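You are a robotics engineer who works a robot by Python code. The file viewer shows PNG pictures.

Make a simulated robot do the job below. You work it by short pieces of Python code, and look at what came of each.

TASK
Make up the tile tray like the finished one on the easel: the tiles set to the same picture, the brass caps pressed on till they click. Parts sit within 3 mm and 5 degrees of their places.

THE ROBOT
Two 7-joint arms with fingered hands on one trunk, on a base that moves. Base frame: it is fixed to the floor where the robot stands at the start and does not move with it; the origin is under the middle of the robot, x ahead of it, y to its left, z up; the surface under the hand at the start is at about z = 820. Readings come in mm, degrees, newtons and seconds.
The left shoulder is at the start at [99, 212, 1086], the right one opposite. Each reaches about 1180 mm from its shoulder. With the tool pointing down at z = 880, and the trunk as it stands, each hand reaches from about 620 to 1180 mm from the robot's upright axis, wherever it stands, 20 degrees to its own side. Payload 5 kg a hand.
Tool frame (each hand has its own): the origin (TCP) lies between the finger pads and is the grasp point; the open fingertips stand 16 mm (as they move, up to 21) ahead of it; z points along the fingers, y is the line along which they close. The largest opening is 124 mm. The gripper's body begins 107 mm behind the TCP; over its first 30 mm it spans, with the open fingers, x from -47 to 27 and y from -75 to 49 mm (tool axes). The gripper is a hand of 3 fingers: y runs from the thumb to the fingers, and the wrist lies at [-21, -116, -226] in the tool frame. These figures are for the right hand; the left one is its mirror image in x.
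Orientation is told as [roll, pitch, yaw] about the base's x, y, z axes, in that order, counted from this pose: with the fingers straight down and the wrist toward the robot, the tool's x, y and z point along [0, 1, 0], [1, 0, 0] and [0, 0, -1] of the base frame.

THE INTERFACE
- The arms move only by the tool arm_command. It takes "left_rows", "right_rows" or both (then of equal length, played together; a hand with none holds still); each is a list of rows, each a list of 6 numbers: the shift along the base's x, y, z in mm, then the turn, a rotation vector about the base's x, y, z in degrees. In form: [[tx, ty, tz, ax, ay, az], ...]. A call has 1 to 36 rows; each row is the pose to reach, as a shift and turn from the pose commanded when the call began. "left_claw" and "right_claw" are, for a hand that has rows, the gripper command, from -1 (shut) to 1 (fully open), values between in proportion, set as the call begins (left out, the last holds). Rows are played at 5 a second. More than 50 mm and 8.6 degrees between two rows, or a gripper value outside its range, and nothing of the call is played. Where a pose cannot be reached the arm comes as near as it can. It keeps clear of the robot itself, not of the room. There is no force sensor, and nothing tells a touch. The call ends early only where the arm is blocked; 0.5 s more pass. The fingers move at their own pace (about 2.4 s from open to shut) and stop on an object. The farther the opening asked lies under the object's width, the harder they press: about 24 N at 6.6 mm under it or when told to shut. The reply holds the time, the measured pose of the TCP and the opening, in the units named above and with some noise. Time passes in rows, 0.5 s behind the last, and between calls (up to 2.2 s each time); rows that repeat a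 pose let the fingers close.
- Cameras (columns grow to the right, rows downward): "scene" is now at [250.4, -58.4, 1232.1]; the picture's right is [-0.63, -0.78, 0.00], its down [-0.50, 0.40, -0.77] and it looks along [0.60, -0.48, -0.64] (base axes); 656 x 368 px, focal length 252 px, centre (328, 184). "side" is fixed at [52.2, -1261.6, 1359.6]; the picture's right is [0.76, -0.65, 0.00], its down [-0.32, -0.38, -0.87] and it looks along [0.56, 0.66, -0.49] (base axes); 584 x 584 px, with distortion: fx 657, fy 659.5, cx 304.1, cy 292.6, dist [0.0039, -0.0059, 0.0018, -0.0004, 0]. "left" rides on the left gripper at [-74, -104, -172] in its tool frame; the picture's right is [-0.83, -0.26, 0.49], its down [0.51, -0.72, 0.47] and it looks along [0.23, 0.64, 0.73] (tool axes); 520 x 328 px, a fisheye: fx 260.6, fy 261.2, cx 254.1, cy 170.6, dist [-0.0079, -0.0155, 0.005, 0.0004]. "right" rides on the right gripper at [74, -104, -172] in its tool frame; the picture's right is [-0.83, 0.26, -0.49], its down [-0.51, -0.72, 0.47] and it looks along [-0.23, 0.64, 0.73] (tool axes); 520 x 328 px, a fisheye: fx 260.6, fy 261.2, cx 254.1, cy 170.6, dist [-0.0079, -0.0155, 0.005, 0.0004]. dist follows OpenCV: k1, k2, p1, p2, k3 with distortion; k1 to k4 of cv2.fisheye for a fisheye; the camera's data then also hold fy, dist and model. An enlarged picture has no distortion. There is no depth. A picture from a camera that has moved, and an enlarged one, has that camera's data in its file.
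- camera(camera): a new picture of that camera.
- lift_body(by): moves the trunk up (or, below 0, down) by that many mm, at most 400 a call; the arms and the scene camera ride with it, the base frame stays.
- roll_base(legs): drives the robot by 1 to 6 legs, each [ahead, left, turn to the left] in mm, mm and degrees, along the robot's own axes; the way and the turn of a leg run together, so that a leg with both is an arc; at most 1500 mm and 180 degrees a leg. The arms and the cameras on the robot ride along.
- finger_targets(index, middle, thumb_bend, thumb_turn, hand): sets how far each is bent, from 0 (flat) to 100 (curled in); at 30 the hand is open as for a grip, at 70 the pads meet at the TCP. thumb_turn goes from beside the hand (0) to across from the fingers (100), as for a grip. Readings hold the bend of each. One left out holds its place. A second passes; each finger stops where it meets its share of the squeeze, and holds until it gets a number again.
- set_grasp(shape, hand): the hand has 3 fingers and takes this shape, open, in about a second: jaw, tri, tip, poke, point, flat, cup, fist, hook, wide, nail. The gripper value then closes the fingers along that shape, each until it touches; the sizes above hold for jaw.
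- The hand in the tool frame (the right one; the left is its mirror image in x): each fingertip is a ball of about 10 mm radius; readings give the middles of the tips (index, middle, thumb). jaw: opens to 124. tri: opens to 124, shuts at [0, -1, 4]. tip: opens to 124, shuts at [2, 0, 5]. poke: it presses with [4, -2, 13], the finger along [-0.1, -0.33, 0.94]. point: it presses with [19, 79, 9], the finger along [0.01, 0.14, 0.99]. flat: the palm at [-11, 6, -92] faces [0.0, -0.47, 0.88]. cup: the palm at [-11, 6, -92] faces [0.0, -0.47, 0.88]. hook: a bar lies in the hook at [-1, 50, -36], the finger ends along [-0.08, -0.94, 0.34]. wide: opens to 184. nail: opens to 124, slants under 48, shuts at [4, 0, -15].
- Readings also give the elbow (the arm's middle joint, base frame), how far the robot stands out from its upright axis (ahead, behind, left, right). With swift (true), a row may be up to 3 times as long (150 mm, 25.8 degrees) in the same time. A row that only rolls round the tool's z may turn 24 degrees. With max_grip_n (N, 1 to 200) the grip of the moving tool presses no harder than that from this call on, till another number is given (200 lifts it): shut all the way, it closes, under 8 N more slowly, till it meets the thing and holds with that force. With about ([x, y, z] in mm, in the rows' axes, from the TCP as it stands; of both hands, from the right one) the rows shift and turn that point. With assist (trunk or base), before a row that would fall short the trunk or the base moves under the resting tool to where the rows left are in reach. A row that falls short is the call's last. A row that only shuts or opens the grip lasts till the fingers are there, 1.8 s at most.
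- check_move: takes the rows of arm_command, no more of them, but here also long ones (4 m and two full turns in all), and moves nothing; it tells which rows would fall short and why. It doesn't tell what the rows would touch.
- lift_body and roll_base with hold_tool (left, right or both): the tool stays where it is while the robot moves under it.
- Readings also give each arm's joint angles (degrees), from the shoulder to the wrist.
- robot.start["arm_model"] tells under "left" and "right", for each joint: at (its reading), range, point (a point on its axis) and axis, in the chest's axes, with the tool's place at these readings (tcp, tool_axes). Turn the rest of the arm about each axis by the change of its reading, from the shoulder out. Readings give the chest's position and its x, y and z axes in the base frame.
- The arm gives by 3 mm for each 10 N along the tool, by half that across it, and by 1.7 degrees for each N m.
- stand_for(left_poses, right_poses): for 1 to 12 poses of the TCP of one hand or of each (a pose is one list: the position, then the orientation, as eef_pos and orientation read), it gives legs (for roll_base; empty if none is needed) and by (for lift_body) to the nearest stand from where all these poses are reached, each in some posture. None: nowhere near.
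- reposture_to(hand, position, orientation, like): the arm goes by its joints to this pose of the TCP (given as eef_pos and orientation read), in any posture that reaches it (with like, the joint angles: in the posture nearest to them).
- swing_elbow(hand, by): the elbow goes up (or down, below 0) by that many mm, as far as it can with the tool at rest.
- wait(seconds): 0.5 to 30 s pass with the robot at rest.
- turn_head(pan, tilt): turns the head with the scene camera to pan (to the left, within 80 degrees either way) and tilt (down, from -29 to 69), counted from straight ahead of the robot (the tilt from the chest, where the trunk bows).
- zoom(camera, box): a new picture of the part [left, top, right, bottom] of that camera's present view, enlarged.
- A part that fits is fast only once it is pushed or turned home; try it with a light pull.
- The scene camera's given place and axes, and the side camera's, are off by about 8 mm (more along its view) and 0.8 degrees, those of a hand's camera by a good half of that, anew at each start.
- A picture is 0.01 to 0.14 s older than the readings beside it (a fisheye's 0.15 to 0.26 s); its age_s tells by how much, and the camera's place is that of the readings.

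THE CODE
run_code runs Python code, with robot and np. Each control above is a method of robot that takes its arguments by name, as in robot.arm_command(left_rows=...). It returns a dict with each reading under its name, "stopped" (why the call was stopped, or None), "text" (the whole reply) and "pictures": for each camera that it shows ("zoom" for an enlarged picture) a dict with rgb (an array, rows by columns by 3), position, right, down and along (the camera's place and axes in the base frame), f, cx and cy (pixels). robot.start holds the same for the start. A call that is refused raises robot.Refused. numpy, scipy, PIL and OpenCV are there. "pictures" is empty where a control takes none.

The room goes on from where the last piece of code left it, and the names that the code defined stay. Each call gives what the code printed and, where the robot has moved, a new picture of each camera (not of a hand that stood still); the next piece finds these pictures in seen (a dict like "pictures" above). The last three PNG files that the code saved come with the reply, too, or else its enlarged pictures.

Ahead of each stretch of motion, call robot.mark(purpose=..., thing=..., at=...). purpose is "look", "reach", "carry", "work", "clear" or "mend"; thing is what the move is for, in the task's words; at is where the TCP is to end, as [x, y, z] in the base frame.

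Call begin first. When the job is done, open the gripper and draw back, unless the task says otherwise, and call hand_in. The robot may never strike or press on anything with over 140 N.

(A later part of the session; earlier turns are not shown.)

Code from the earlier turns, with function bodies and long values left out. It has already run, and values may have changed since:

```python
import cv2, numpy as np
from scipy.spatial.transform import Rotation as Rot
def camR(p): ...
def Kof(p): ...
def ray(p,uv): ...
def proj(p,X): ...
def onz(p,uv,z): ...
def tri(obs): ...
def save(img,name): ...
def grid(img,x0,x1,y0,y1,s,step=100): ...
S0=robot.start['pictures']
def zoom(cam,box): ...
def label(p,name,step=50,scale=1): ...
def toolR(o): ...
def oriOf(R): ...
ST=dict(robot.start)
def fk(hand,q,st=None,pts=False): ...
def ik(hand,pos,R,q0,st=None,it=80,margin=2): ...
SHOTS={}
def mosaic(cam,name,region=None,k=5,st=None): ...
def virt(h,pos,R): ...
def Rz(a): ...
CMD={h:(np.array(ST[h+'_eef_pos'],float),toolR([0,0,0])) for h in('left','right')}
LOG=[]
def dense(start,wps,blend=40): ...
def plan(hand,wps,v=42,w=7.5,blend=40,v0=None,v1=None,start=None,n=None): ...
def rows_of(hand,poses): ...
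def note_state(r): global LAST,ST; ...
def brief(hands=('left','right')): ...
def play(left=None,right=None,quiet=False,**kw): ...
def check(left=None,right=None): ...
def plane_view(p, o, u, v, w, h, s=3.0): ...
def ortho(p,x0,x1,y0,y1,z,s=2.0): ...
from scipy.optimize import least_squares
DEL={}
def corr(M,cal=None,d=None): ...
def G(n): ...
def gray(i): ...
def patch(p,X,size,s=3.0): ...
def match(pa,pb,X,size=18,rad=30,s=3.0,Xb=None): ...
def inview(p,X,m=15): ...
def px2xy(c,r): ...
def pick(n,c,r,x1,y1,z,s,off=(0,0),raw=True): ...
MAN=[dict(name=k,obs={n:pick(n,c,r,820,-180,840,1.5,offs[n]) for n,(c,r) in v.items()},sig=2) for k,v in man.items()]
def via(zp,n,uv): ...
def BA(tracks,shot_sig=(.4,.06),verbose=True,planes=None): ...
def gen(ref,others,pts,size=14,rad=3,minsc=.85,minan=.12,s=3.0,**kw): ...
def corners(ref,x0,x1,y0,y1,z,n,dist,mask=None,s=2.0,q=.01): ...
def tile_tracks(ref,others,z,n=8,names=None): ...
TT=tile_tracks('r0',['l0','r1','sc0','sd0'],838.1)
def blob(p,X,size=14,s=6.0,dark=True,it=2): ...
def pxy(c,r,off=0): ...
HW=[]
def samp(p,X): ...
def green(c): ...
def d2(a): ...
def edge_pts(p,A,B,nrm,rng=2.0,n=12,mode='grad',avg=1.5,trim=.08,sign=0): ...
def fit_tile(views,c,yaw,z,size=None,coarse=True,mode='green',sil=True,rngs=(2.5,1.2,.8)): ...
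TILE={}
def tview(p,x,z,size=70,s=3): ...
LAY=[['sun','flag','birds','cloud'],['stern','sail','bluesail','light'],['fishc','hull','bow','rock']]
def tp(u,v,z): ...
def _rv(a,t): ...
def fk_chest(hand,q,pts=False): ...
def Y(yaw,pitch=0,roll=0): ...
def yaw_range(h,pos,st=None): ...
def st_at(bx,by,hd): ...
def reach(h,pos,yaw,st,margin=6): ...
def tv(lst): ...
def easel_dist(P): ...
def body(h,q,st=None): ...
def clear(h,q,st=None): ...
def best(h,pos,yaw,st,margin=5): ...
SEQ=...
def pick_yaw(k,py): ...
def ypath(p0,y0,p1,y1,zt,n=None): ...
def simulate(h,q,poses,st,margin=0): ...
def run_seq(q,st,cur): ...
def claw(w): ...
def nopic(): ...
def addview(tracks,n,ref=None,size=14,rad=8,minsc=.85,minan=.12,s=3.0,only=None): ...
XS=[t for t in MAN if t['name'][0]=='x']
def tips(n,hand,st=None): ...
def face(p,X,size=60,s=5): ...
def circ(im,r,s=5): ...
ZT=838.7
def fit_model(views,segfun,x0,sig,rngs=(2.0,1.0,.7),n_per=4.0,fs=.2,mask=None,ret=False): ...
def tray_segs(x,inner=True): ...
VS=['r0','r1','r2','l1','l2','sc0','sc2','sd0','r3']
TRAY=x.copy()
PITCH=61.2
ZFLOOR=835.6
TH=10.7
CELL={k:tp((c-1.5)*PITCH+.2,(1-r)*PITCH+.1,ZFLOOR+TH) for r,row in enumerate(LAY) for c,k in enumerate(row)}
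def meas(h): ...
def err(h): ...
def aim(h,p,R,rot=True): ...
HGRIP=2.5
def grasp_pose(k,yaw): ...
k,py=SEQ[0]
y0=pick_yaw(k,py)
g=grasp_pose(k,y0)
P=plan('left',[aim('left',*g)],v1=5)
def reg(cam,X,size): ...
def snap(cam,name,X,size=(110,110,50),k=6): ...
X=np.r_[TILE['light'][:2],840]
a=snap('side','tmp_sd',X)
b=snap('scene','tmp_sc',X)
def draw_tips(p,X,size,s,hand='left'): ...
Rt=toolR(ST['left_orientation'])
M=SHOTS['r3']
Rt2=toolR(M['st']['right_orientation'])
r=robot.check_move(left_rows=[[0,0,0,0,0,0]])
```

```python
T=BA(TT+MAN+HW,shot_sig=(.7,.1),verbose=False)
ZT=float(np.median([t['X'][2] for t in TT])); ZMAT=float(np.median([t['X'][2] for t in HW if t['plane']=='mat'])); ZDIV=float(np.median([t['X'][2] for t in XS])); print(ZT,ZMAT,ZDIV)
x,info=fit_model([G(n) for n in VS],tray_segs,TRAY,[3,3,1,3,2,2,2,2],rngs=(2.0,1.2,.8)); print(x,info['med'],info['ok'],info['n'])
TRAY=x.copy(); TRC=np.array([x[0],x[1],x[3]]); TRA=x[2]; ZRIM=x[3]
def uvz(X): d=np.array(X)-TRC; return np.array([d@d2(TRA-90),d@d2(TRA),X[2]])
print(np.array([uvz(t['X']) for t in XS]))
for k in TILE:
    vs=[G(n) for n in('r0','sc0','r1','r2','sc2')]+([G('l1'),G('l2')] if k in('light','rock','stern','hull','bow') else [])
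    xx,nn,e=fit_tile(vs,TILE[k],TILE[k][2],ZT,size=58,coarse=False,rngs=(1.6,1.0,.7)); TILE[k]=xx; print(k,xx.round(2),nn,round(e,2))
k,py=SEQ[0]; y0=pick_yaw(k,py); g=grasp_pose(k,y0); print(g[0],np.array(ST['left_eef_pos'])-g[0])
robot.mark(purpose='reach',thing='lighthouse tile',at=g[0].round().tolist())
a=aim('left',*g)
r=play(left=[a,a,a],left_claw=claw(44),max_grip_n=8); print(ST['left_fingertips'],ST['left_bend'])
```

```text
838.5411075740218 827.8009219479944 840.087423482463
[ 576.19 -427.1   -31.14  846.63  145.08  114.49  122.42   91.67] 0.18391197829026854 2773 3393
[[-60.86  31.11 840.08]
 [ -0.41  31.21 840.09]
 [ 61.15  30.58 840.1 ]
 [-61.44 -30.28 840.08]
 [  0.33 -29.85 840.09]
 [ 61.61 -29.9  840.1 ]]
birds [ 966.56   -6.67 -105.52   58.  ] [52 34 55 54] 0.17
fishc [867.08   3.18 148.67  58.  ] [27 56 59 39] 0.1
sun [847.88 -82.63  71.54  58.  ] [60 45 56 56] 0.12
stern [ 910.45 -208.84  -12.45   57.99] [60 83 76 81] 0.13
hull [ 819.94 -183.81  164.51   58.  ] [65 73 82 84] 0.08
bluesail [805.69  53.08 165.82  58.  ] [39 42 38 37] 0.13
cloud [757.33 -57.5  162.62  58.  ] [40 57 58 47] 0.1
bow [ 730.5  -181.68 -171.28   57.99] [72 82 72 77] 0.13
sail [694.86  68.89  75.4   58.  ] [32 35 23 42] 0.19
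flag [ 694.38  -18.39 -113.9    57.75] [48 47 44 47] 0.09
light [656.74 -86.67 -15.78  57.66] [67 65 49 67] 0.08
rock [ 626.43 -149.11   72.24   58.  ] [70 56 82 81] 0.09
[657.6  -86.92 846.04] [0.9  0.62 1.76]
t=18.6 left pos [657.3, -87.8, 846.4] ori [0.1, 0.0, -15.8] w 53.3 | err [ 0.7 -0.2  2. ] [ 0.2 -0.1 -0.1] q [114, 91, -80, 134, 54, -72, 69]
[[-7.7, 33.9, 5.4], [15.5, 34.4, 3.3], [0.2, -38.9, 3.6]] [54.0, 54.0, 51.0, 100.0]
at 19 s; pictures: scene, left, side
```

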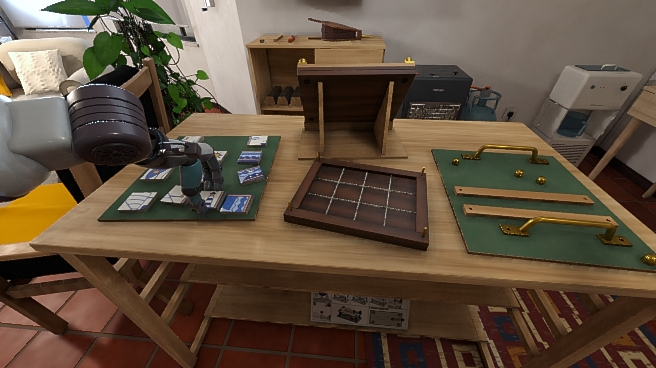

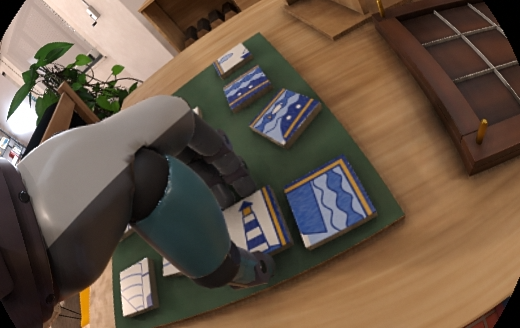

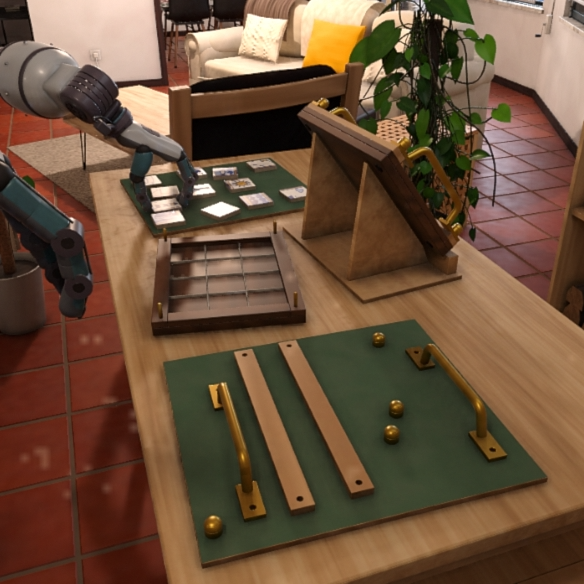

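```python
# templates of the tile faces from the best views so far
BESTV={k:('l0' if k in('sun','stern','hull','bow') else 'r2') for k in TILE}; BESTV.update(light='l2',rock='l2',sail='sc0',flag='sc0',bluesail='sc0',fishc='r1',birds='r1',cloud='r2')
TS=6.0; TPL={k:tview(G(BESTV[k]),TILE[k],ZT,58,TS) for k in TILE}
def frame(x):
    """x: cx,cy,cz,yaw of the picture's top,tilt about u,tilt about v -> origin, u, v, n"""
    u=d2(x[3]-90); v=d2(x[3]); Rr=Rot.from_rotvec(np.radians(x[4])*u+np.radians(x[5])*v).as_matrix()
    return np.array(x[:3],float),Rr@u,Rr@v,Rr@np.array([0,0,1.])
TFEAT={}
for k in TILE:
    g=cv2.GaussianBlur(gray(TPL[k]),(0,0),2.0); m=np.zeros(g.shape,np.uint8); b=int(5.6*TS); m[b:-b,b:-b]=1
    c=cv2.goodFeaturesToTrack(g,60,.004,4*TS,mask=m,blockSize=int(4*TS)).reshape(-1,2); TFEAT[k]=c.round().astype(int)
def ncc(a,b):
    r=cv2.matchTemplate(b,a,cv2.TM_CCOEFF_NORMED); i,j=np.unravel_index(r.argmax(),r.shape)
    if not(0<i<r.shape[0]-1 and 0<j<r.shape[1]-1): return None
    w=r[i-1:i+2,j-1:j+2]; g=np.array([(w[2,1]-w[0,1])/2,(w[1,2]-w[1,0])/2]); o=(w[2,2]-w[2,0]-w[0,2]+w[0,0])/4
    Hh=np.array([[w[2,1]-2*w[1,1]+w[0,1],o],[o,w[1,2]-2*w[1,1]+w[1,0]]]); ev=np.linalg.eigvalsh(-Hh)
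    if ev[0]<=0: return None
    d=-np.linalg.solve(Hh,g)
    if np.abs(d).max()>1.5: return None
    return i+d[0]-(r.shape[0]-1)/2,j+d[1]-(r.shape[1]-1)/2,float(r[i,j]),ev[0]/ev[1]
def tile_feats(p,k,x,rad,minsc=.85,hs=5):
    o,u,v,n=frame(x); pad=int(np.ceil(rad*TS))+2; size=58+2*pad/TS
    I=cv2.GaussianBlur(plane_view(p,o,u,v,size+1e-6,size+1e-6,TS).astype(np.float32),(0,0),1.5); Tm=cv2.GaussianBlur(TPL[k].astype(np.float32),(0,0),1.5); h=int(hs*TS); out=[]
    for cx,cy in TFEAT[k]:
        a=Tm[cy-h:cy+h,cx-h:cx+h]; b=I[cy-h:cy+h+2*pad,cx-h:cx+h+2*pad]; m=ncc(a,b)
        if m and m[2]>minsc and m[3]>.1:
            a0=np.array([cx/TS-29,29-cy/TS]); X=o+u*(a0[0]+m[1]/TS)+v*(a0[1]-m[0]/TS)
            if inview(p,X): out.append((a0,X))
    return out
def tile_edges(p,x,rng):
    o,u,v,n=frame(x); out=[]
    for i,(nr,tn) in enumerate(((u,v),(v,u),(-u,v),(-v,u))):
        out+=[(i,P) for P in edge_pts(p,o+29*nr-29*tn,o+29*nr+29*tn,nr,rng,n=14,trim=.06) if inview(p,P)]
    return out
def fit_tile6(views,k,x0,sig=(3,3,2,3,2,2),rads=(5,2,1),edges=True):
    x=np.array(x0,float); x0=x.copy(); sig=np.array(sig,float)
    for rad in rads:
        F=[(vi,a,X) for vi,p in enumerate(views) for a,X in tile_feats(p,k,x,rad)]
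        E=[(vi,i,P) for vi,p in enumerate(views) for i,P in tile_edges(p,x,min(rad,1.2))] if edges and rad<=2 else []
        if not F and not E: continue
        def un(d): return d/np.linalg.norm(d,axis=-1,keepdims=True)
        if F: FO=np.array([views[f[0]]['position'] for f in F]); FA=np.array([f[1] for f in F]); FD=un(np.array([f[2] for f in F])-FO); F1=un(np.cross(FD,[0,0,1.])); F2=np.cross(FD,F1)
        if E: EO=np.array([views[e[0]]['position'] for e in E]); EI=np.array([e[1] for e in E]); ED=un(np.array([e[2] for e in E])-EO)
        def raw(v):
            o,u,w,n=frame(v); r=[np.zeros(0)]*3
            if F: W=o+FA[:,:1]*u+FA[:,1:]*w-FO; r[0]=(W*F1).sum(1); r[1]=(W*F2).sum(1)
            if E: NR=np.array([u,w,-u,-w])[EI]; TN=np.array([w,u,w,u])[EI]; r[2]=((o+29*NR-EO)*un(np.cross(TN,ED))).sum(1)
            return r
        fs=.6 if rad>2 else .2
        def f(v):
            r=raw(v); r=np.r_[r[0],r[1],r[2]]
            return np.r_[np.sign(r)*fs*np.sqrt(np.log1p((r/fs)**2))/.2,(v-x0)/sig]
        s=least_squares(f,x); x=s.x
    r=raw(x); nf=[int(sum(1 for j,f_ in enumerate(F) if f_[0]==vi and np.hypot(r[0][j],r[1][j])<.35)) for vi in range(len(views))]
    ne=[[int(sum(1 for j,e in enumerate(E) if e[0]==vi and e[1]==i and abs(r[2][j])<.3)) for i in range(4)] for vi in range(len(views))]
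    return x,dict(nf=nf,ne=ne,sd=np.sqrt(np.diag(np.linalg.inv(s.jac.T@s.jac))).round(2))
def overlay(p,X,size,s,polys,col=(255,255,0)):
    im=face(p,X,size,s).copy(); d=np.array(X)-p['position']; D=np.linalg.norm(d); d/=D; u=np.cross(d,[0,0,1.]); u/=np.linalg.norm(u); v=np.cross(u,d)
    for j,pl in enumerate(polys):
        c=col
        if isinstance(pl,tuple): pl,c=pl
        w=np.array(pl)-p['position']; sc=D/(w@d); q=np.c_[(w@u*sc+size/2)*s-.5,(size/2-w@v*sc)*s-.5]
        cv2.polylines(im,[(q*16).round().astype(np.int32)],True,c,1,cv2.LINE_AA,4)
    return im
def sq(x,h=29,dz=0):
    o,u,v,n=frame(x); return [o+a*h*u+b*h*v+dz*n for a,b in((1,1),(1,-1),(-1,-1),(-1,1))]
X=np.r_[TILE['light'][:2],840]
vs=[snap('left','g_l',X,(130,130,30)),snap('scene','g_sc',X),snap('side','g_sd',X)]
x0=[*TILE['light'][:2],ZT,TILE['light'][2],0,0]
for V in (vs[1:],vs[:1]): x,inf=fit_tile6(V,'light',x0); print(x,inf)
x,inf=fit_tile6(vs[1:],'light',x0)
save(np.vstack([np.hstack([overlay(p,X,120,4,[sq(x)]) for p in vs]),np.hstack([cv2.resize(TPL[k],(120,120),interpolation=cv2.INTER_AREA) for k in TILE])]),'a.png')
```

```text
[655.4  -86.25 838.46 -16.05  -0.27  -0.42] {'nf': [17, 12], 'ne': [[14, 12, 7, 7], [14, 11, 13, 2]], 'sd': array([0.06, 0.05, 0.05, 0.11, 0.09, 0.08])}
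[656.54 -85.22 837.44 -16.01  -0.47  -0.37] {'nf': [19], 'ne': [[13, 11, 0, 5]], 'sd': array([0.34, 0.11, 0.53, 0.15, 0.31, 0.35])}
at 19 s; pictures: a.png
```

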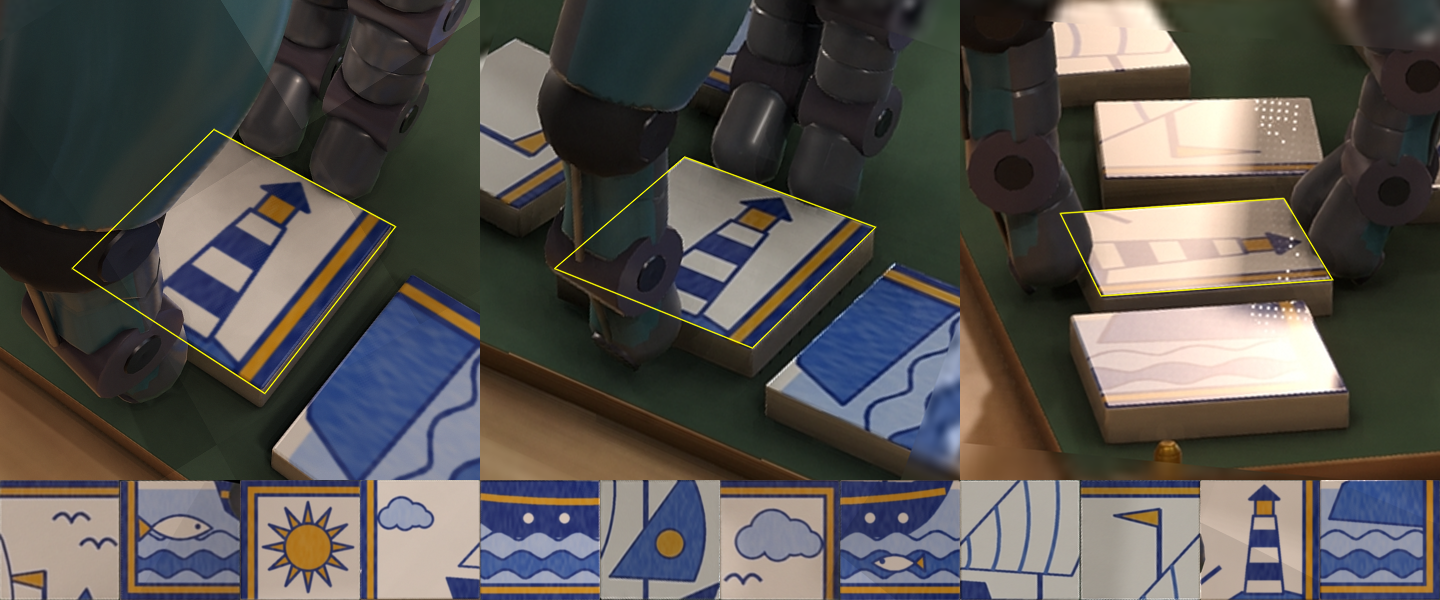

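```python
def mktpl(k,n):
    BESTV[k]=n; TPL[k]=tview(G(n),TILE[k],ZT,58,TS)
    g=cv2.GaussianBlur(gray(TPL[k]),(0,0),2.0); m=np.zeros(g.shape,np.uint8); b=int(5.6*TS); m[b:-b,b:-b]=1
    TFEAT[k]=cv2.goodFeaturesToTrack(g,60,.004,4*TS,mask=m,blockSize=int(4*TS)).reshape(-1,2).round().astype(int)
mktpl('fishc','sc0')
XG=x.copy(); PG=meas('left')
p,R=CMD['left']
robot.mark(purpose='carry',thing='lighthouse tile',at=(CELL['light']+[0,0,8]).round().tolist())
r=play(left=[(p+[0,0,d],R) for d in(3,9,16,22)]); print(ST['left_fingertips'])
X=XG[:3]+[0,0,21]
vs=[snap('left','g_l',X,(130,130,30)),snap('scene','g_sc',X),snap('side','g_sd',X)]
x,inf=fit_tile6(vs[1:],'light',XG+[0,0,21,0,0,0],sig=(4,4,4,4,8,8),rads=(7,3,2,1)); print(x,inf,x[:3]-XG[:3],meas('left')[0]-PG[0])
save(np.hstack([overlay(p,X,120,4,[sq(x)]) for p in vs]),'a.png')
```

```text
t=19.9 left pos [657.5, -87.4, 867.0] ori [0.0, 0.0, -15.8] w 41.2 | err [0.9 0.2 0.6] [ 0.1 -0.  -0.1] q [115, 91, -78, 134, 57, -74, 67]
[[-7.8, 30.9, 4.6], [16.9, 32.3, 5.1], [-0.2, -32.5, 4.8]]
[654.61 -86.78 859.96 -16.3   -0.25  -1.4 ] {'nf': [0, 0], 'ne': [[2, 2, 6, 5], [0, 4, 4, 3]], 'sd': array([0.2 , 0.15, 0.19, 0.29, 0.18, 0.25])} [-0.8  -0.54 21.5 ] [ 0.2  0.4 20.6]
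at 20 s; pictures: scene, left, side, a.png
```

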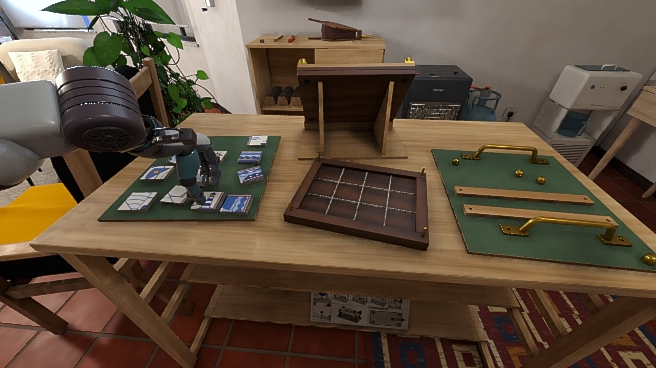

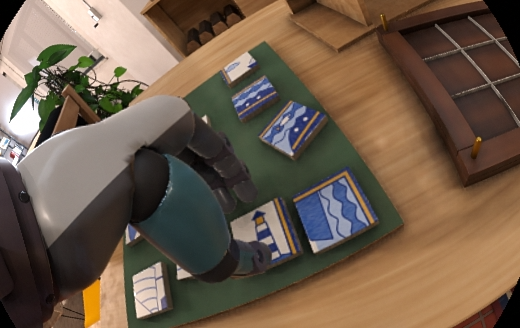

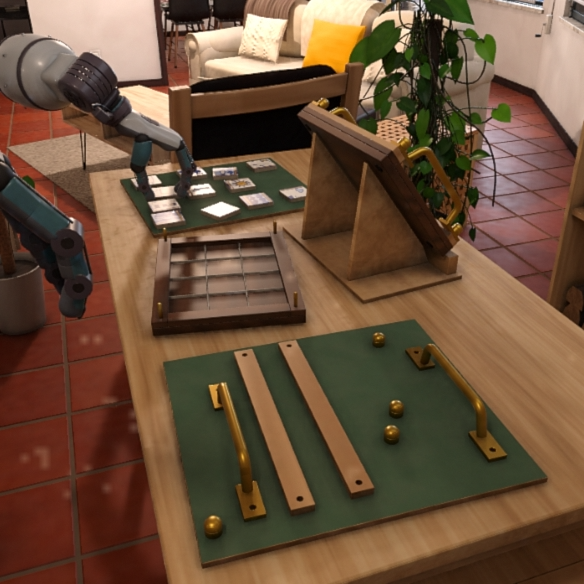

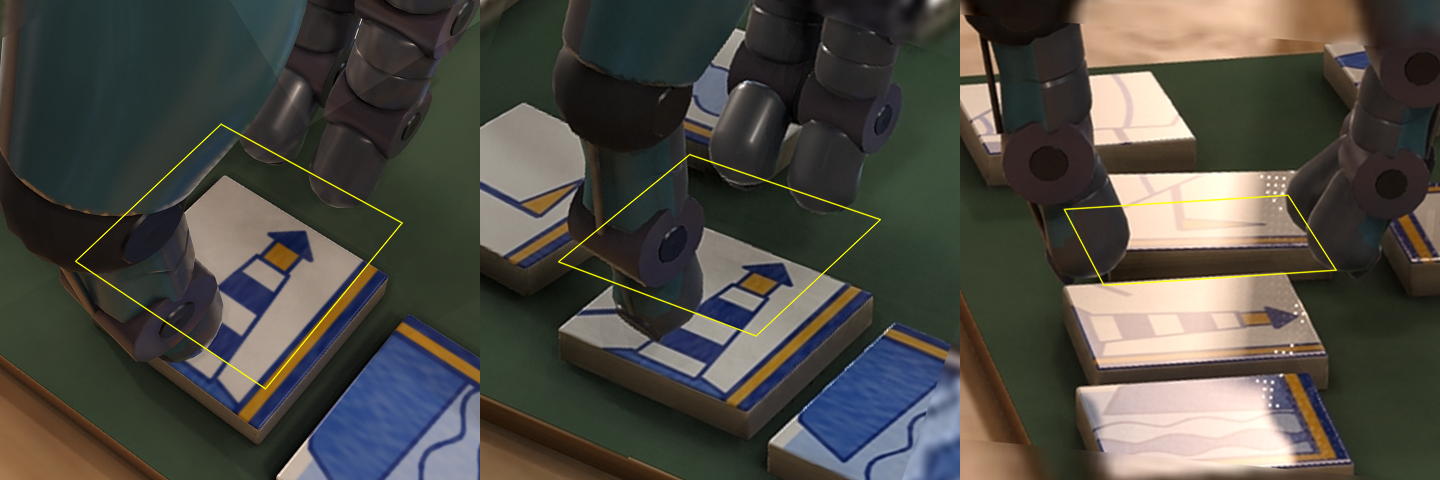

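```python
x,inf=fit_tile6(vs[1:],'light',XG,sig=(4,4,.3,4,.1,.1)); print(x,inf)
TILE['light'][:2]=x[:2]; TILE['light'][2]=x[3]
HGRIP=-1.0
k,py=SEQ[0]; y0=pick_yaw(k,py); g=grasp_pose(k,y0); print(g[0])
robot.mark(purpose='mend',thing='lighthouse tile',at=g[0].round().tolist())
a=aim('left',*g)
r=play(left=[(a[0]+[0,0,d],a[1]) for d in(23,20,14,7,2,0)],left_claw=claw(72)); print(np.array(ST['left_eef_pos'])-g[0],ST['left_fingertips'])
a=aim('left',*g)
r=play(left=[a,a],left_claw=claw(44),max_grip_n=10); print(np.array(ST['left_eef_pos'])-g[0],ST['left_fingertips'],ST['left_bend'])
X=np.r_[TILE['light'][:2],840]
vs=[snap('left','g_l',X,(130,130,30)),snap('scene','g_sc',X),snap('side','g_sd',X)]
x,inf=fit_tile6(vs[1:],'light',x); print(x,inf); XG=x.copy(); PG=meas('left')
save(np.hstack([overlay(p,X,120,4,[sq(x)]) for p in vs]),'a.png')
```

```text
[653.51 -86.21 838.46 -17.44  -0.25  -0.41] {'nf': [16, 17], 'ne': [[14, 13, 8, 6], [14, 13, 14, 0]], 'sd': array([0.06, 0.05, 0.04, 0.11, 0.07, 0.06])}
[654.37 -86.48 842.54]
t=21.5 left pos [653.2, -87.3, 843.6] ori [0.1, -0.4, -17.1] w 71.0 | err [-0.3 -0.7  1.6] [ 0.1 -0.4  0.4] q [112, 92, -79, 134, 54, -71, 68]
[-1.17 -0.82  1.06] [[-8.4, 45.1, 5.1], [16.3, 46.2, 4.9], [0.2, -46.7, 4.0]]
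t=22.4 left pos [656.0, -86.0, 844.2] ori [0.1, -0.1, -18.0] w 56.3 | err [ 1.4 -0.2  3.3] [ 0.1 -0.6  0. ] q [112, 92, -79, 134, 55, -70, 66]
[1.63 0.48 1.66] [[-9.0, 38.1, 4.7], [15.3, 36.0, 5.4], [-0.5, -39.2, 3.3]] [52.0, 53.0, 51.0, 100.0]
[655.95 -86.49 838.47 -16.9   -0.36  -0.41] {'nf': [18, 16], 'ne': [[14, 13, 5, 5], [14, 10, 14, 0]], 'sd': array([0.06, 0.05, 0.05, 0.12, 0.1 , 0.08])}
at 22 s; pictures: scene, left, side, a.png
```

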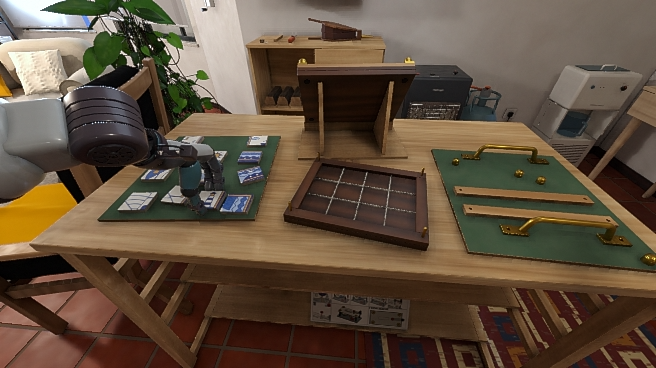

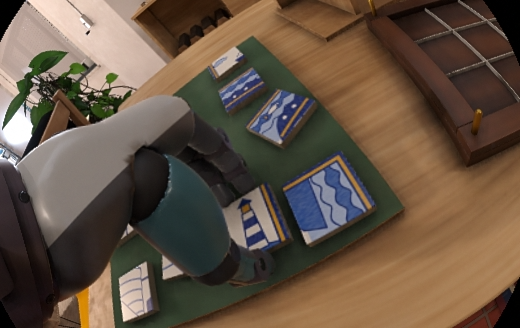

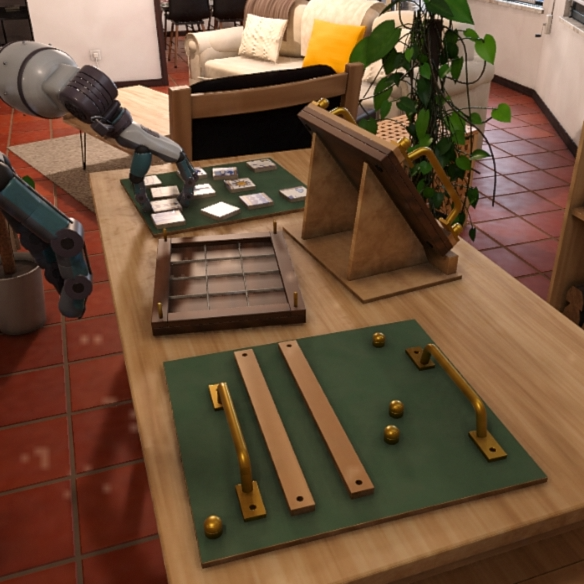

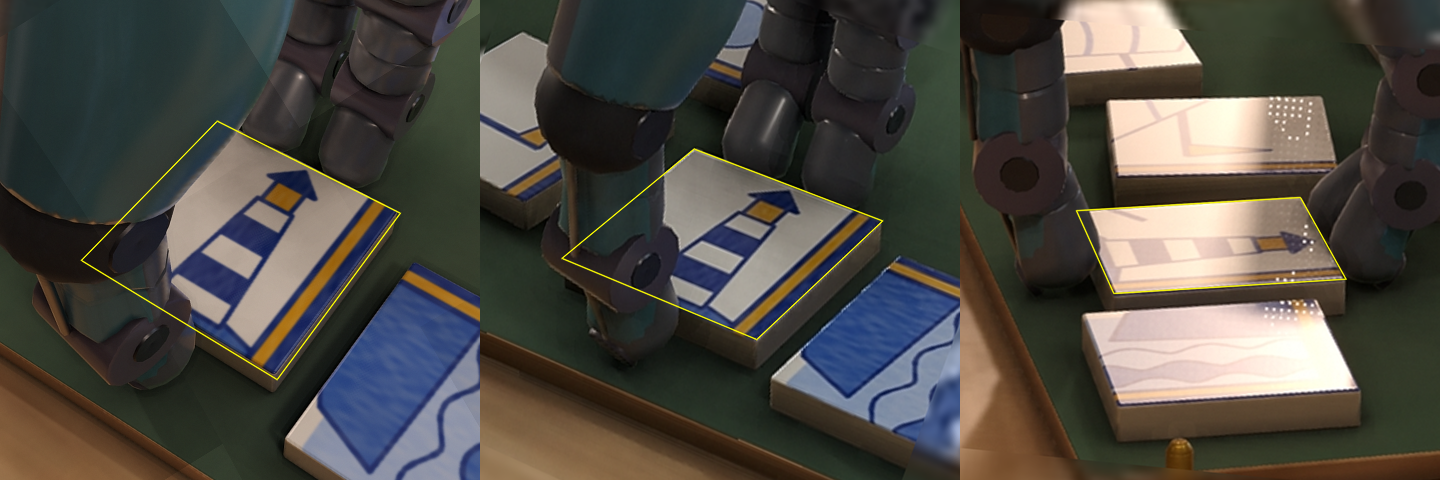

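```python
p,R=CMD['left']
robot.mark(purpose='carry',thing='lighthouse tile',at=(CELL['light']+[0,0,8]).round().tolist())
r=play(left=[(p+[0,0,d],R) for d in(2,5,11,18,24)]); print(ST['left_fingertips'])
X=XG[:3]+[0,0,21]
vs=[snap('left','g_l',X,(130,130,30)),snap('scene','g_sc',X),snap('side','g_sd',X)]
x,inf=fit_tile6(vs[1:],'light',XG+[0,0,meas('left')[0][2]-PG[0][2],0,0,0],sig=(4,4,4,4,8,8),rads=(7,3,2,1)); print(x,inf,x[:3]-XG[:3],meas('left')[0]-PG[0])
save(np.hstack([overlay(p,X,120,4,[sq(x)]) for p in vs]),'a.png')
```

```text
t=23.8 left pos [655.7, -87.5, 864.0] ori [0.1, 0.4, -18.0] w 50.8 | err [ 1.1 -1.7 -0.9] [ 0.3 -0.1  0. ] q [113, 92, -77, 134, 58, -72, 65]
[[-7.9, 36.3, 5.1], [15.3, 36.0, 5.4], [0.4, -37.2, 4.0]]
[655.67 -86.27 858.47 -15.87  -0.85   0.15] {'nf': [18, 6], 'ne': [[14, 11, 5, 6], [14, 5, 10, 1]], 'sd': array([0.08, 0.05, 0.06, 0.14, 0.11, 0.09])} [-0.28  0.21 20.  ] [-0.3 -1.5 19.8]
at 24 s; pictures: scene, left, side, a.png
```

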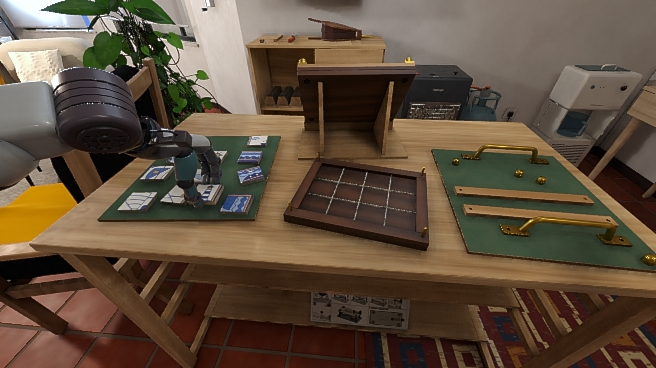

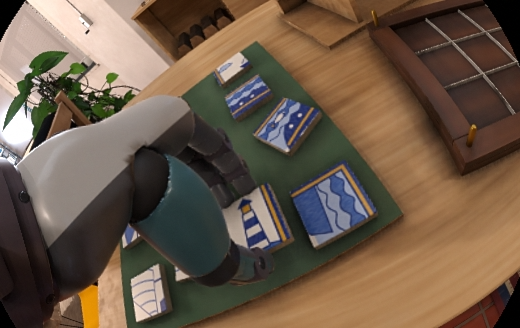

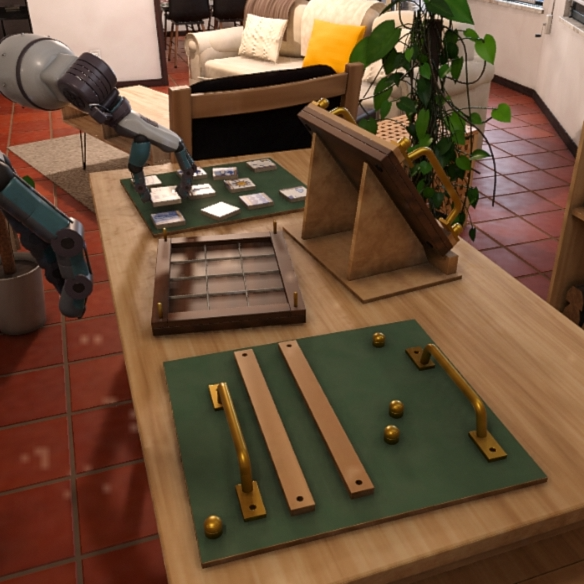

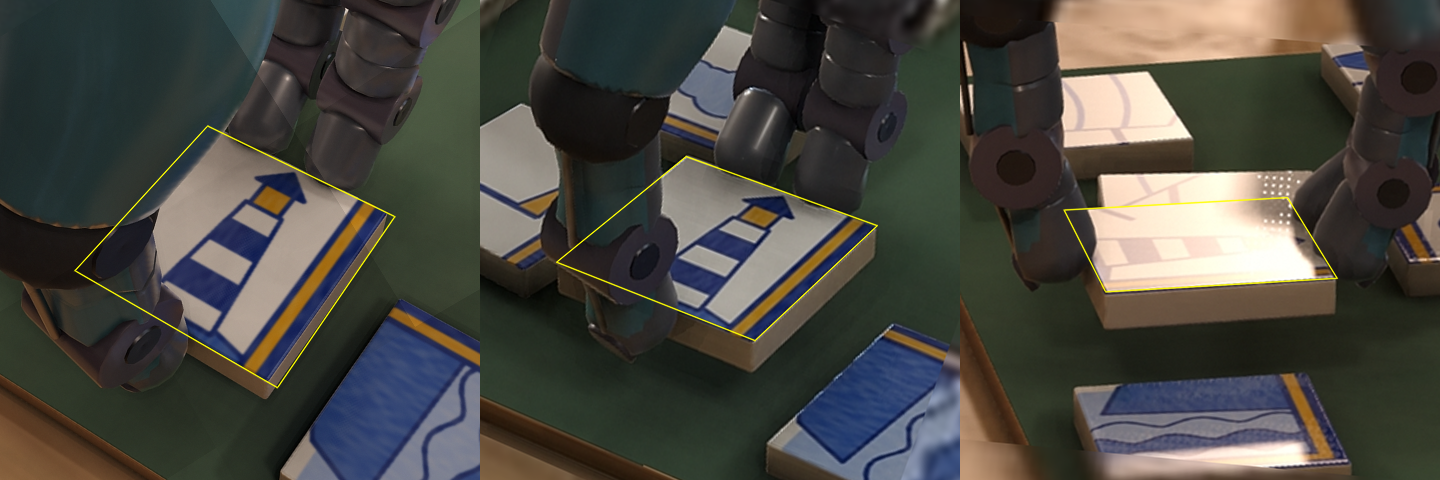

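```python
PLACED={}
def static_segs():
    S=tray_segs(TRAY)
    return S
def localize(name,sig=(.8,.1),rngs=(3.0,1.5,.8),segs=None,feats=True,verbose=True):
    M=SHOTS[name]; d0=DEL.get(name,np.zeros(6)).copy(); d=d0.copy(); sg=np.array([sig[0]]*3+[sig[1]]*3); S=segs or static_segs()
    for rng in rngs:
        p=corr(M,d=d); C=camR(p); E=[]; F=[]
        for i,(A,B,nr,opt) in enumerate(S):
            for P in edge_pts(p,A,B,nr,rng,n=max(3,int(np.linalg.norm(B-A)/3)),trim=.03):
                if inview(p,P) and sharp(M,p,P): w=C@(P-p['position']); E.append((i,w/np.linalg.norm(w)))
        if feats:
            for k,xk in PLACED.items():
                o,u,v,n=frame(xk)
                if not inview(p,o) or not sharp(M,p,o): continue
                for a,X in tile_feats(p,k,xk,rng,minsc=.9): w=C@(X-p['position']); F.append((o+a[0]*u+a[1]*v,w/np.linalg.norm(w)))
        if len(E)<5: print(name,'no edges'); return G(name)
        I=np.array([e[0] for e in E]); D=np.array([e[1] for e in E]); A=np.array([s[0] for s in S])[I]; B=np.array([s[1] for s in S])[I]
        if F: FX=np.array([f[0] for f in F]); FD=np.array([f[1] for f in F])
        def raw(v):
            q=corr(M,d=v); Cq=camR(q); nn=np.cross(B-A,D@Cq); nn/=np.linalg.norm(nn,axis=1)[:,None]; r=((A-q['position'])*nn).sum(1)
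            if F: r=np.r_[r,np.cross(FX-q['position'],FD@Cq).ravel()]
            return r
        fs=.5 if rng>2 else .2
        def f(v): r=raw(v); return np.r_[np.sign(r)*fs*np.sqrt(np.log1p((r/fs)**2))/.4,(v-d0)/sg]
        d=least_squares(f,d).x
    r=raw(d)[:len(E)]; DEL[name]=d
    if verbose: print(' ',name,'d',(d-d0).round(2),'edges',np.bincount(I[np.abs(r)<.3],minlength=len(S)),'feats',len(F))
    return G(name)
def sharp(M,p,P):
    if 'reg' not in M: return True
    u,v=proj(p,P)[0]/M['k']; l,t,r,b=M['reg']; return l<u<r and t<v<b
def snap(cam,name,X,size=(110,110,50),k=6,region=None):
    rg=region or reg(cam,X,size); M=mosaic(cam,name,rg,k=k); M['reg']=rg
    DEL[name]={'side':DEL['sd0'],'scene':DEL['sc2']}.get(cam,np.zeros(6)).copy()
    return G(name)
def T4(p,R): T=np.eye(4); T[:3,:3]=R; T[:3,3]=p; return T
def Tx(x): o,u,v,n=frame(x); return T4(o,np.c_[u,v,n])
def xT(T):
    v=T[:3,1]; yaw=np.degrees(np.arctan2(v[1],v[0])); B=np.c_[d2(yaw-90),d2(yaw),[0,0,1.]]; rv=np.degrees(Rot.from_matrix(T[:3,:3]@B.T).as_rotvec())
    return np.array([*T[:3,3],yaw+rv[2],rv@B[:,0],rv@B[:,1]])
CELL={k:tp((c-1.5)*PITCH,(1-r)*PITCH+.2,ZRIM-.4) for r,row in enumerate(LAY) for c,k in enumerate(row)}
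def look_tray(k,x0,hand='left',sig=(3,3,2,3,3,3),rads=(6,2,1),cams=None,show=True):
    c=np.r_[TRC[:2],855]; V=[]
    for cam,nm in((hand,'h_l'),('scene','h_sc'),('side','h_sd')):
        if cams and cam not in cams: continue
        snap(cam,nm,c,(370,370,40),region=({'left':[190,20,500,328],'right':[20,20,330,328]}.get(cam)))
        V.append(localize(nm,sig=(.8,.1) if cam==hand else ((.5,.03) if cam=='scene' else (.05,.005))))
    x,inf=fit_tile6(V,k,x0,sig,rads); e=uvz(x[:3])-uvz(CELL[k]); print(k,'off u,v,z',e.round(2),'yaw',round((x[3]-TRA+180)%360-180,2),'tilt',x[4:].round(2),inf)
    if show:
        xc=np.r_[CELL[k][:2],ZDIV,TRA,0,0]
        save(np.hstack([overlay(p,x[:3]-[0,0,6],120,4,[sq(x),(sq(xc,30.6),(0,255,255))]) for p in V]),'a.png')
    return x,V
HELD=np.linalg.inv(T4(*meas('left')))@Tx(x)
def tcp_for(xt): T=Tx(xt)@np.linalg.inv(HELD); return T[:3,3],T[:3,:3]
hov=tcp_for(np.r_[CELL['light']+[0,0,17],TRA,0,0]); print(hov[0],oriOf(hov[1]))
p,R=CMD['left']; hv=aim('left',*hov,rot=False)
P=plan('left',[(np.r_[p[:2],912],R,30),(np.r_[hv[0][:2],912],hv[1],30),hv],v1=6)
print(len(P),simulate('left',np.array(ST['left_joint angles']),P,ST))
r=play(left=P); print(ST['left_fingertips'])
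x,V=look_tray('light',xT(T4(*meas('left'))@HELD))
```

```text
[ 528.54 -506.91  868.77] [ -0.02  -0.46 -33.27]
17 (array([117.95,  35.96, -79.71, 117.96,  49.49, -92.22,  79.9 ]), 0.1, 134, 156, 5)
t=27.7 left pos [528.2, -506.4, 870.6] ori [0.2, -0.3, -33.2] w 42.8 | err [ 0.7 -1.2  0.9] [0.3 0.  0.1] q [121, 36, -83, 118, 51, -91, 81]
[[-8.9, 31.7, 5.2], [16.5, 29.8, 5.9], [-0.4, -33.3, 3.2]]
  h_l d [ 1.53 -1.58  0.19  0.13  0.08 -0.04] edges [12 13  0  0 21 12  0  0] feats 0
  h_sc d [ 0.74 -0.03 -0.82  0.01  0.03  0.01] edges [ 1 19  5 17 27 23  3  7] feats 0
  h_sd d [-0.    0.02  0.   -0.   -0.   -0.  ] edges [45 17 19 10  1 12  4  5] feats 0
light off u,v,z [-1.   -0.08 18.02] yaw 1.05 tilt [0.03 1.24] {'nf': [0, 0, 0], 'ne': [[9, 2, 1, 3], [2, 2, 0, 2], [0, 1, 10, 1]], 'sd': array([0.12, 0.07, 0.16, 0.2 , 0.17, 0.29])}
at 28 s; pictures: scene, left, side, a.png
```

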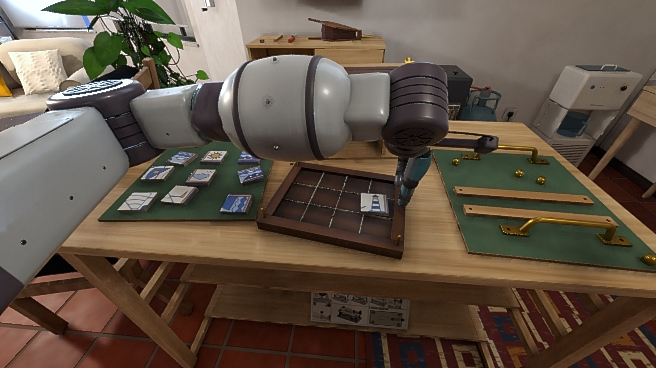

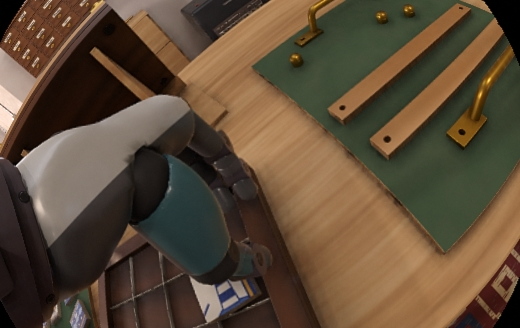

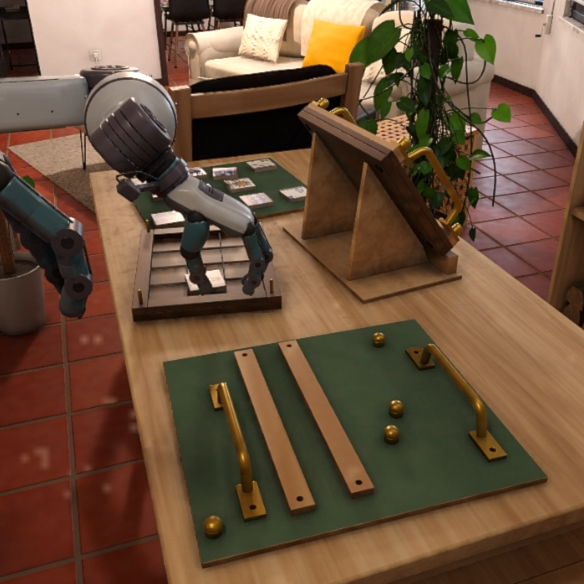

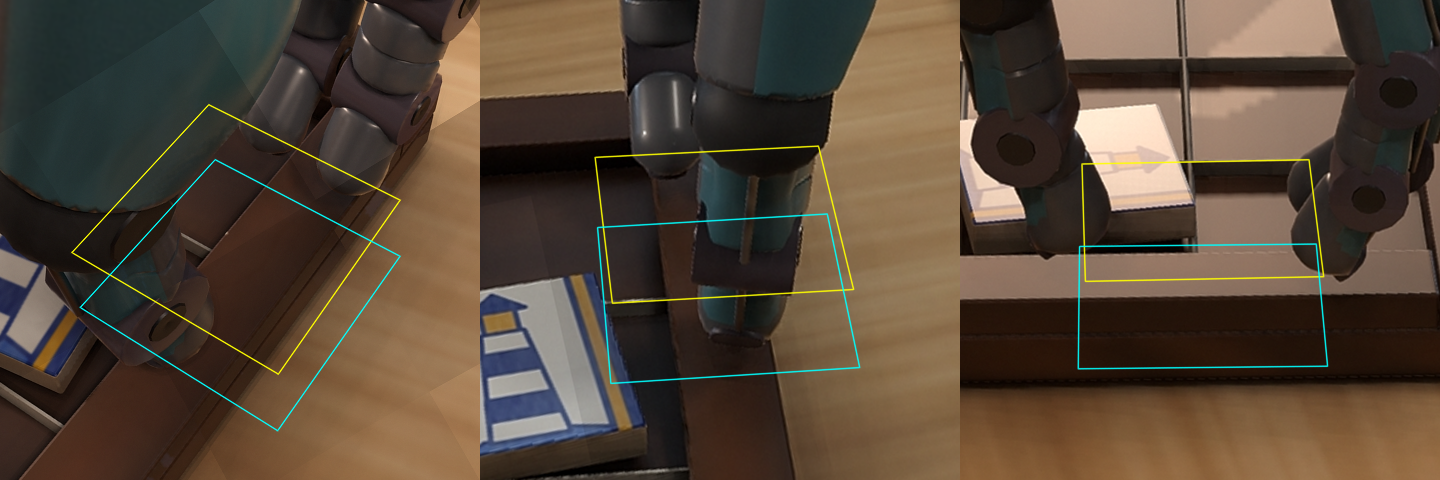

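```python
print(LAST['text'])
mosaic('scene','sc3',[200,110,500,290]); mosaic('side','sd3',[110,190,330,340]); mosaic('right','r4',[0,0,200,160]); mosaic('left','l4',[60,0,520,328])
DEL['sc3']=DEL['sc2'].copy(); DEL['sd3']=DEL['sd0'].copy(); DEL['r4']=DEL['r3'].copy()
ims=[plane_view(G(n),tp(-30,-20,ZRIM),d2(TRA-90),d2(TRA),400,320,2) for n in('sc3','sd3','r4','l4')]
for im in ims: cv2.rectangle(im,(int((200+30-145)*2),int((160-20-114.5)*2)),(int((200+30+145)*2),int((160-20+114.5)*2)),(255,255,0),1)
save(np.vstack([np.hstack(ims[:2]),np.hstack(ims[2:])]),'a.png')
```

```text
t: 27.7
left_eef_pos: [528.2, -506.4, 870.6]
left_orientation: [0.2, -0.3, -33.2]
left_gripper_width: 42.8
left_shape: jaw
left_bend: [55.0, 56.0, 57.0, 100.0]
left_fingertips: [[-8.9, 31.7, 5.2], [16.5, 29.8, 5.9], [-0.4, -33.3, 3.2]]
left_joint angles: [120.8, 36.0, -82.7, 117.6, 51.0, -90.6, 81.2]
left_elbow: [606.4, -15.2, 1054.7]
right_eef_pos: [131.8, -774.8, 1109.7]
right_orientation: [-0.2, 0.1, -23.6]
right_gripper_width: 123.6
right_shape: jaw
right_bend: [30.0, 30.0, 30.0, 97.0]
right_fingertips: [[8.5, 70.9, 4.0], [-16.3, 71.4, 4.6], [0.1, -71.4, 1.7]]
right_joint angles: [12.6, 91.1, 58.5, 122.8, 95.4, -84.6, 23.8]
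right_elbow: [-365.8, -739.0, 1116.7]
left joints allow a turn about the tool's z of: [240.0, -100.0]
trunk travel left (down, up): [-275.0, 288.0]
robot x, y, heading: [-76.0, -101.2, -35.3]
stands out: [803.0, 297.0, 543.0, 769.0]
chest position: [-7.2, -149.6, 1099.4]
chest axes: [[0.6583, -0.468, -0.5896], [0.5793, 0.8151, -0.0002], [0.4807, -0.3414, 0.8077]]
head pan, tilt: [20.0, 38.0]
at 28 s; pictures: a.png
```

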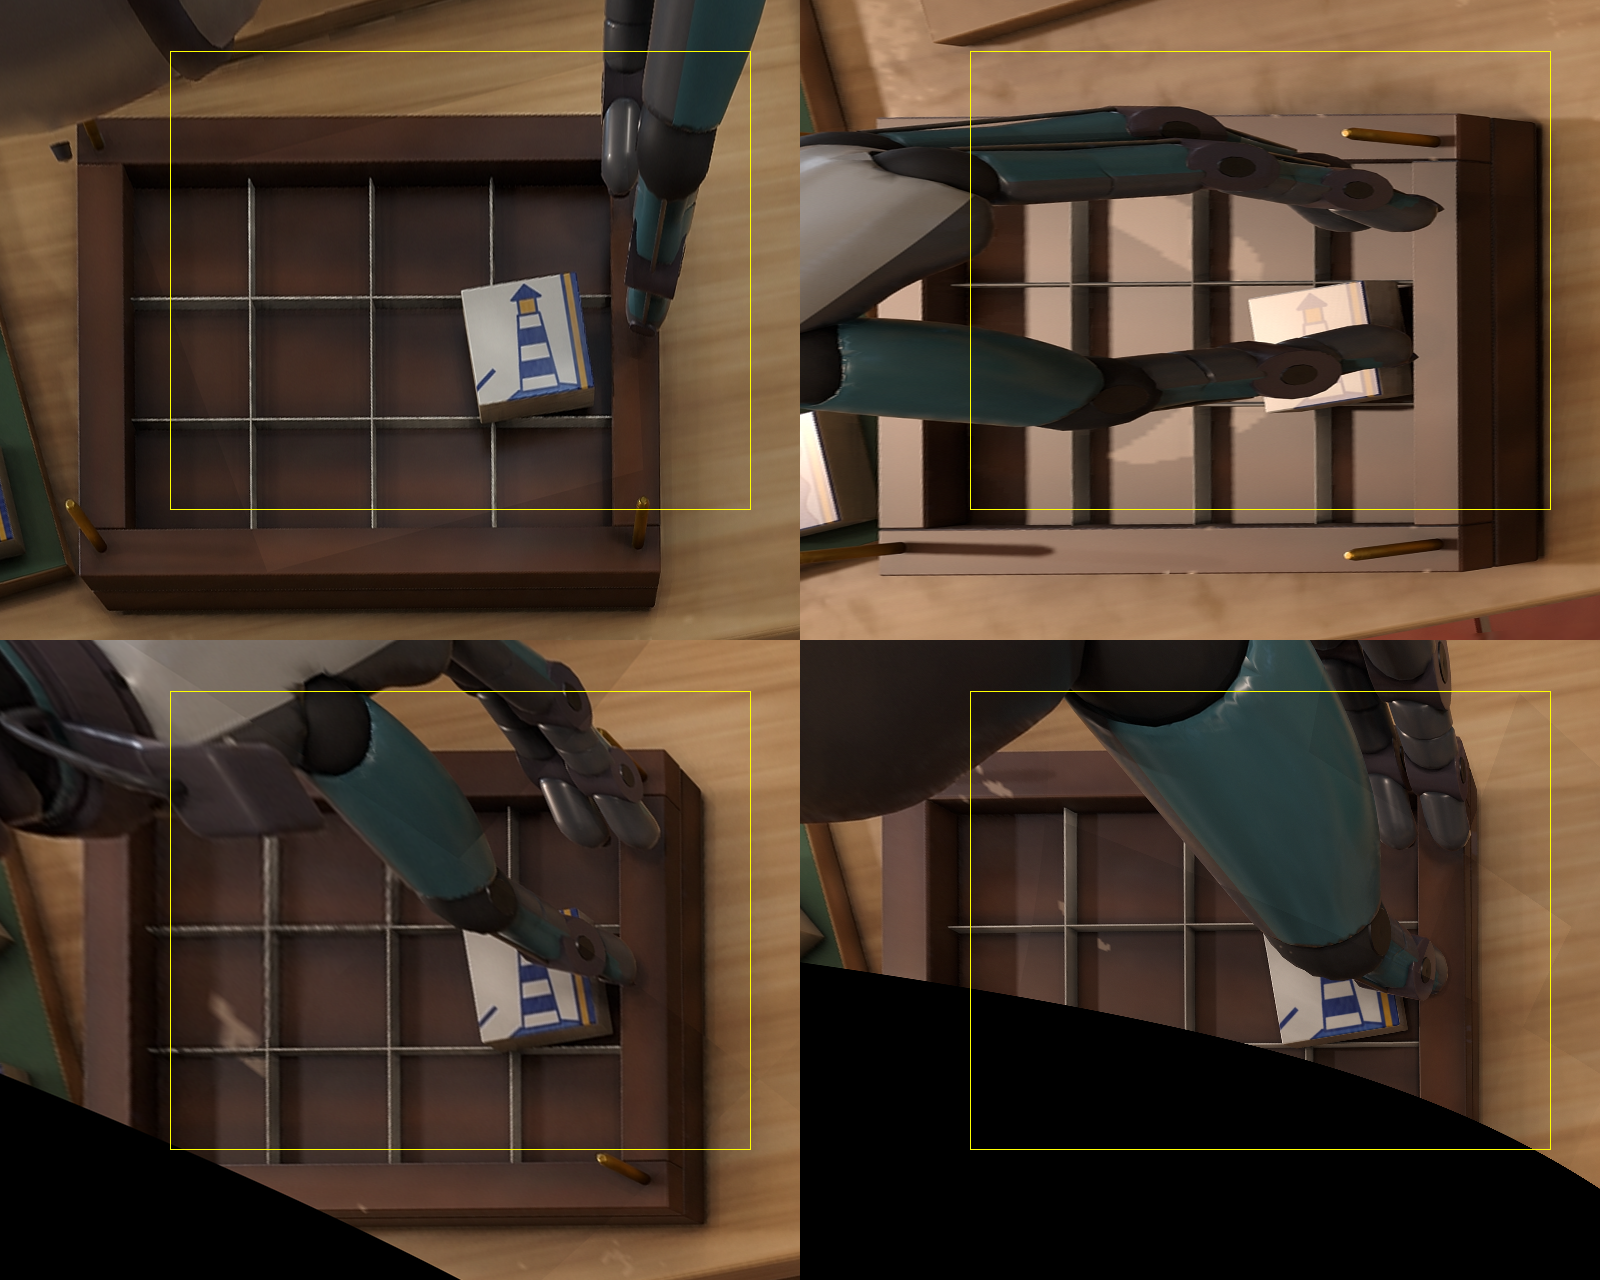

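```python
TRAY0=TRAY.copy(); c=tp(-45.3,-32,ZRIM)
x,info=fit_model([G(n) for n in('sc3','sd3','r4')],tray_segs,[c[0],c[1],TRA+.3,*TRAY[3:]],[3,3,1,.05,.01,.01,.01,.01],rngs=(3,1.5,.8)); print(x,info['med'],info['ok'],info['n']); print(info['cnt'],'shift',x[:3]-TRAY0[:3])
def set_tray(x):
    global TRAY,TRC,TRA,CELL
    TRAY=np.array(x).copy(); TRC=np.array([x[0],x[1],x[3]]); TRA=x[2]
    CELL={k:tp((c-1.5)*PITCH,(1-r)*PITCH+.1,ZRIM-.4) for r,row in enumerate(LAY) for c,k in enumerate(row)}
set_tray(x)
xl,inf=fit_tile6([G(n) for n in('sc3','sd3','r4')],'light',[*(CELL['light']+d2(TRA-90)*-12+d2(TRA)*4)[:2],850.8,TRA+8,0,0],sig=(4,4,2,4,3,3),rads=(7,3,2,1)); print(xl,inf,uvz(xl[:3])-uvz(CELL['light']),xl[3]-TRA)
a=robot.camera(camera='side')['pictures']['side']['rgb'].astype(int); b=S0['side']['rgb'].astype(int)
dimg=np.clip(np.abs(cv2.GaussianBlur(a.astype(np.float32),(0,0),1)-cv2.GaussianBlur(b.astype(np.float32),(0,0),1))*4,0,255)
save(np.hstack([dimg,cv2.resize(overlay(G('sc3'),xl[:3],130,4,[sq(xl)]),(584,584))]),'a.png')
```

```text
[ 571.91 -371.28  -30.74  846.77  145.07  114.49  122.42   91.68] 0.13935547238745016 757 951
[[34 70 54 68 10 61 45 59]
 [55 20 27 59 38  5 15 55]
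 [10 11 14  5 19 11  9  3]] shift [-4.29 55.82  0.4 ]
[ 535.42 -441.66  845.3   -21.67   -0.14    0.3 ] {'nf': [1, 0, 0], 'ne': [[13, 14, 2, 11], [3, 4, 3, 4], [6, 2, 14, 5]], 'sd': array([0.07, 0.04, 0.06, 0.11, 0.09, 0.11])} [-12.66   4.51  -0.93] 9.065398731818593
at 28 s; pictures: a.png
```

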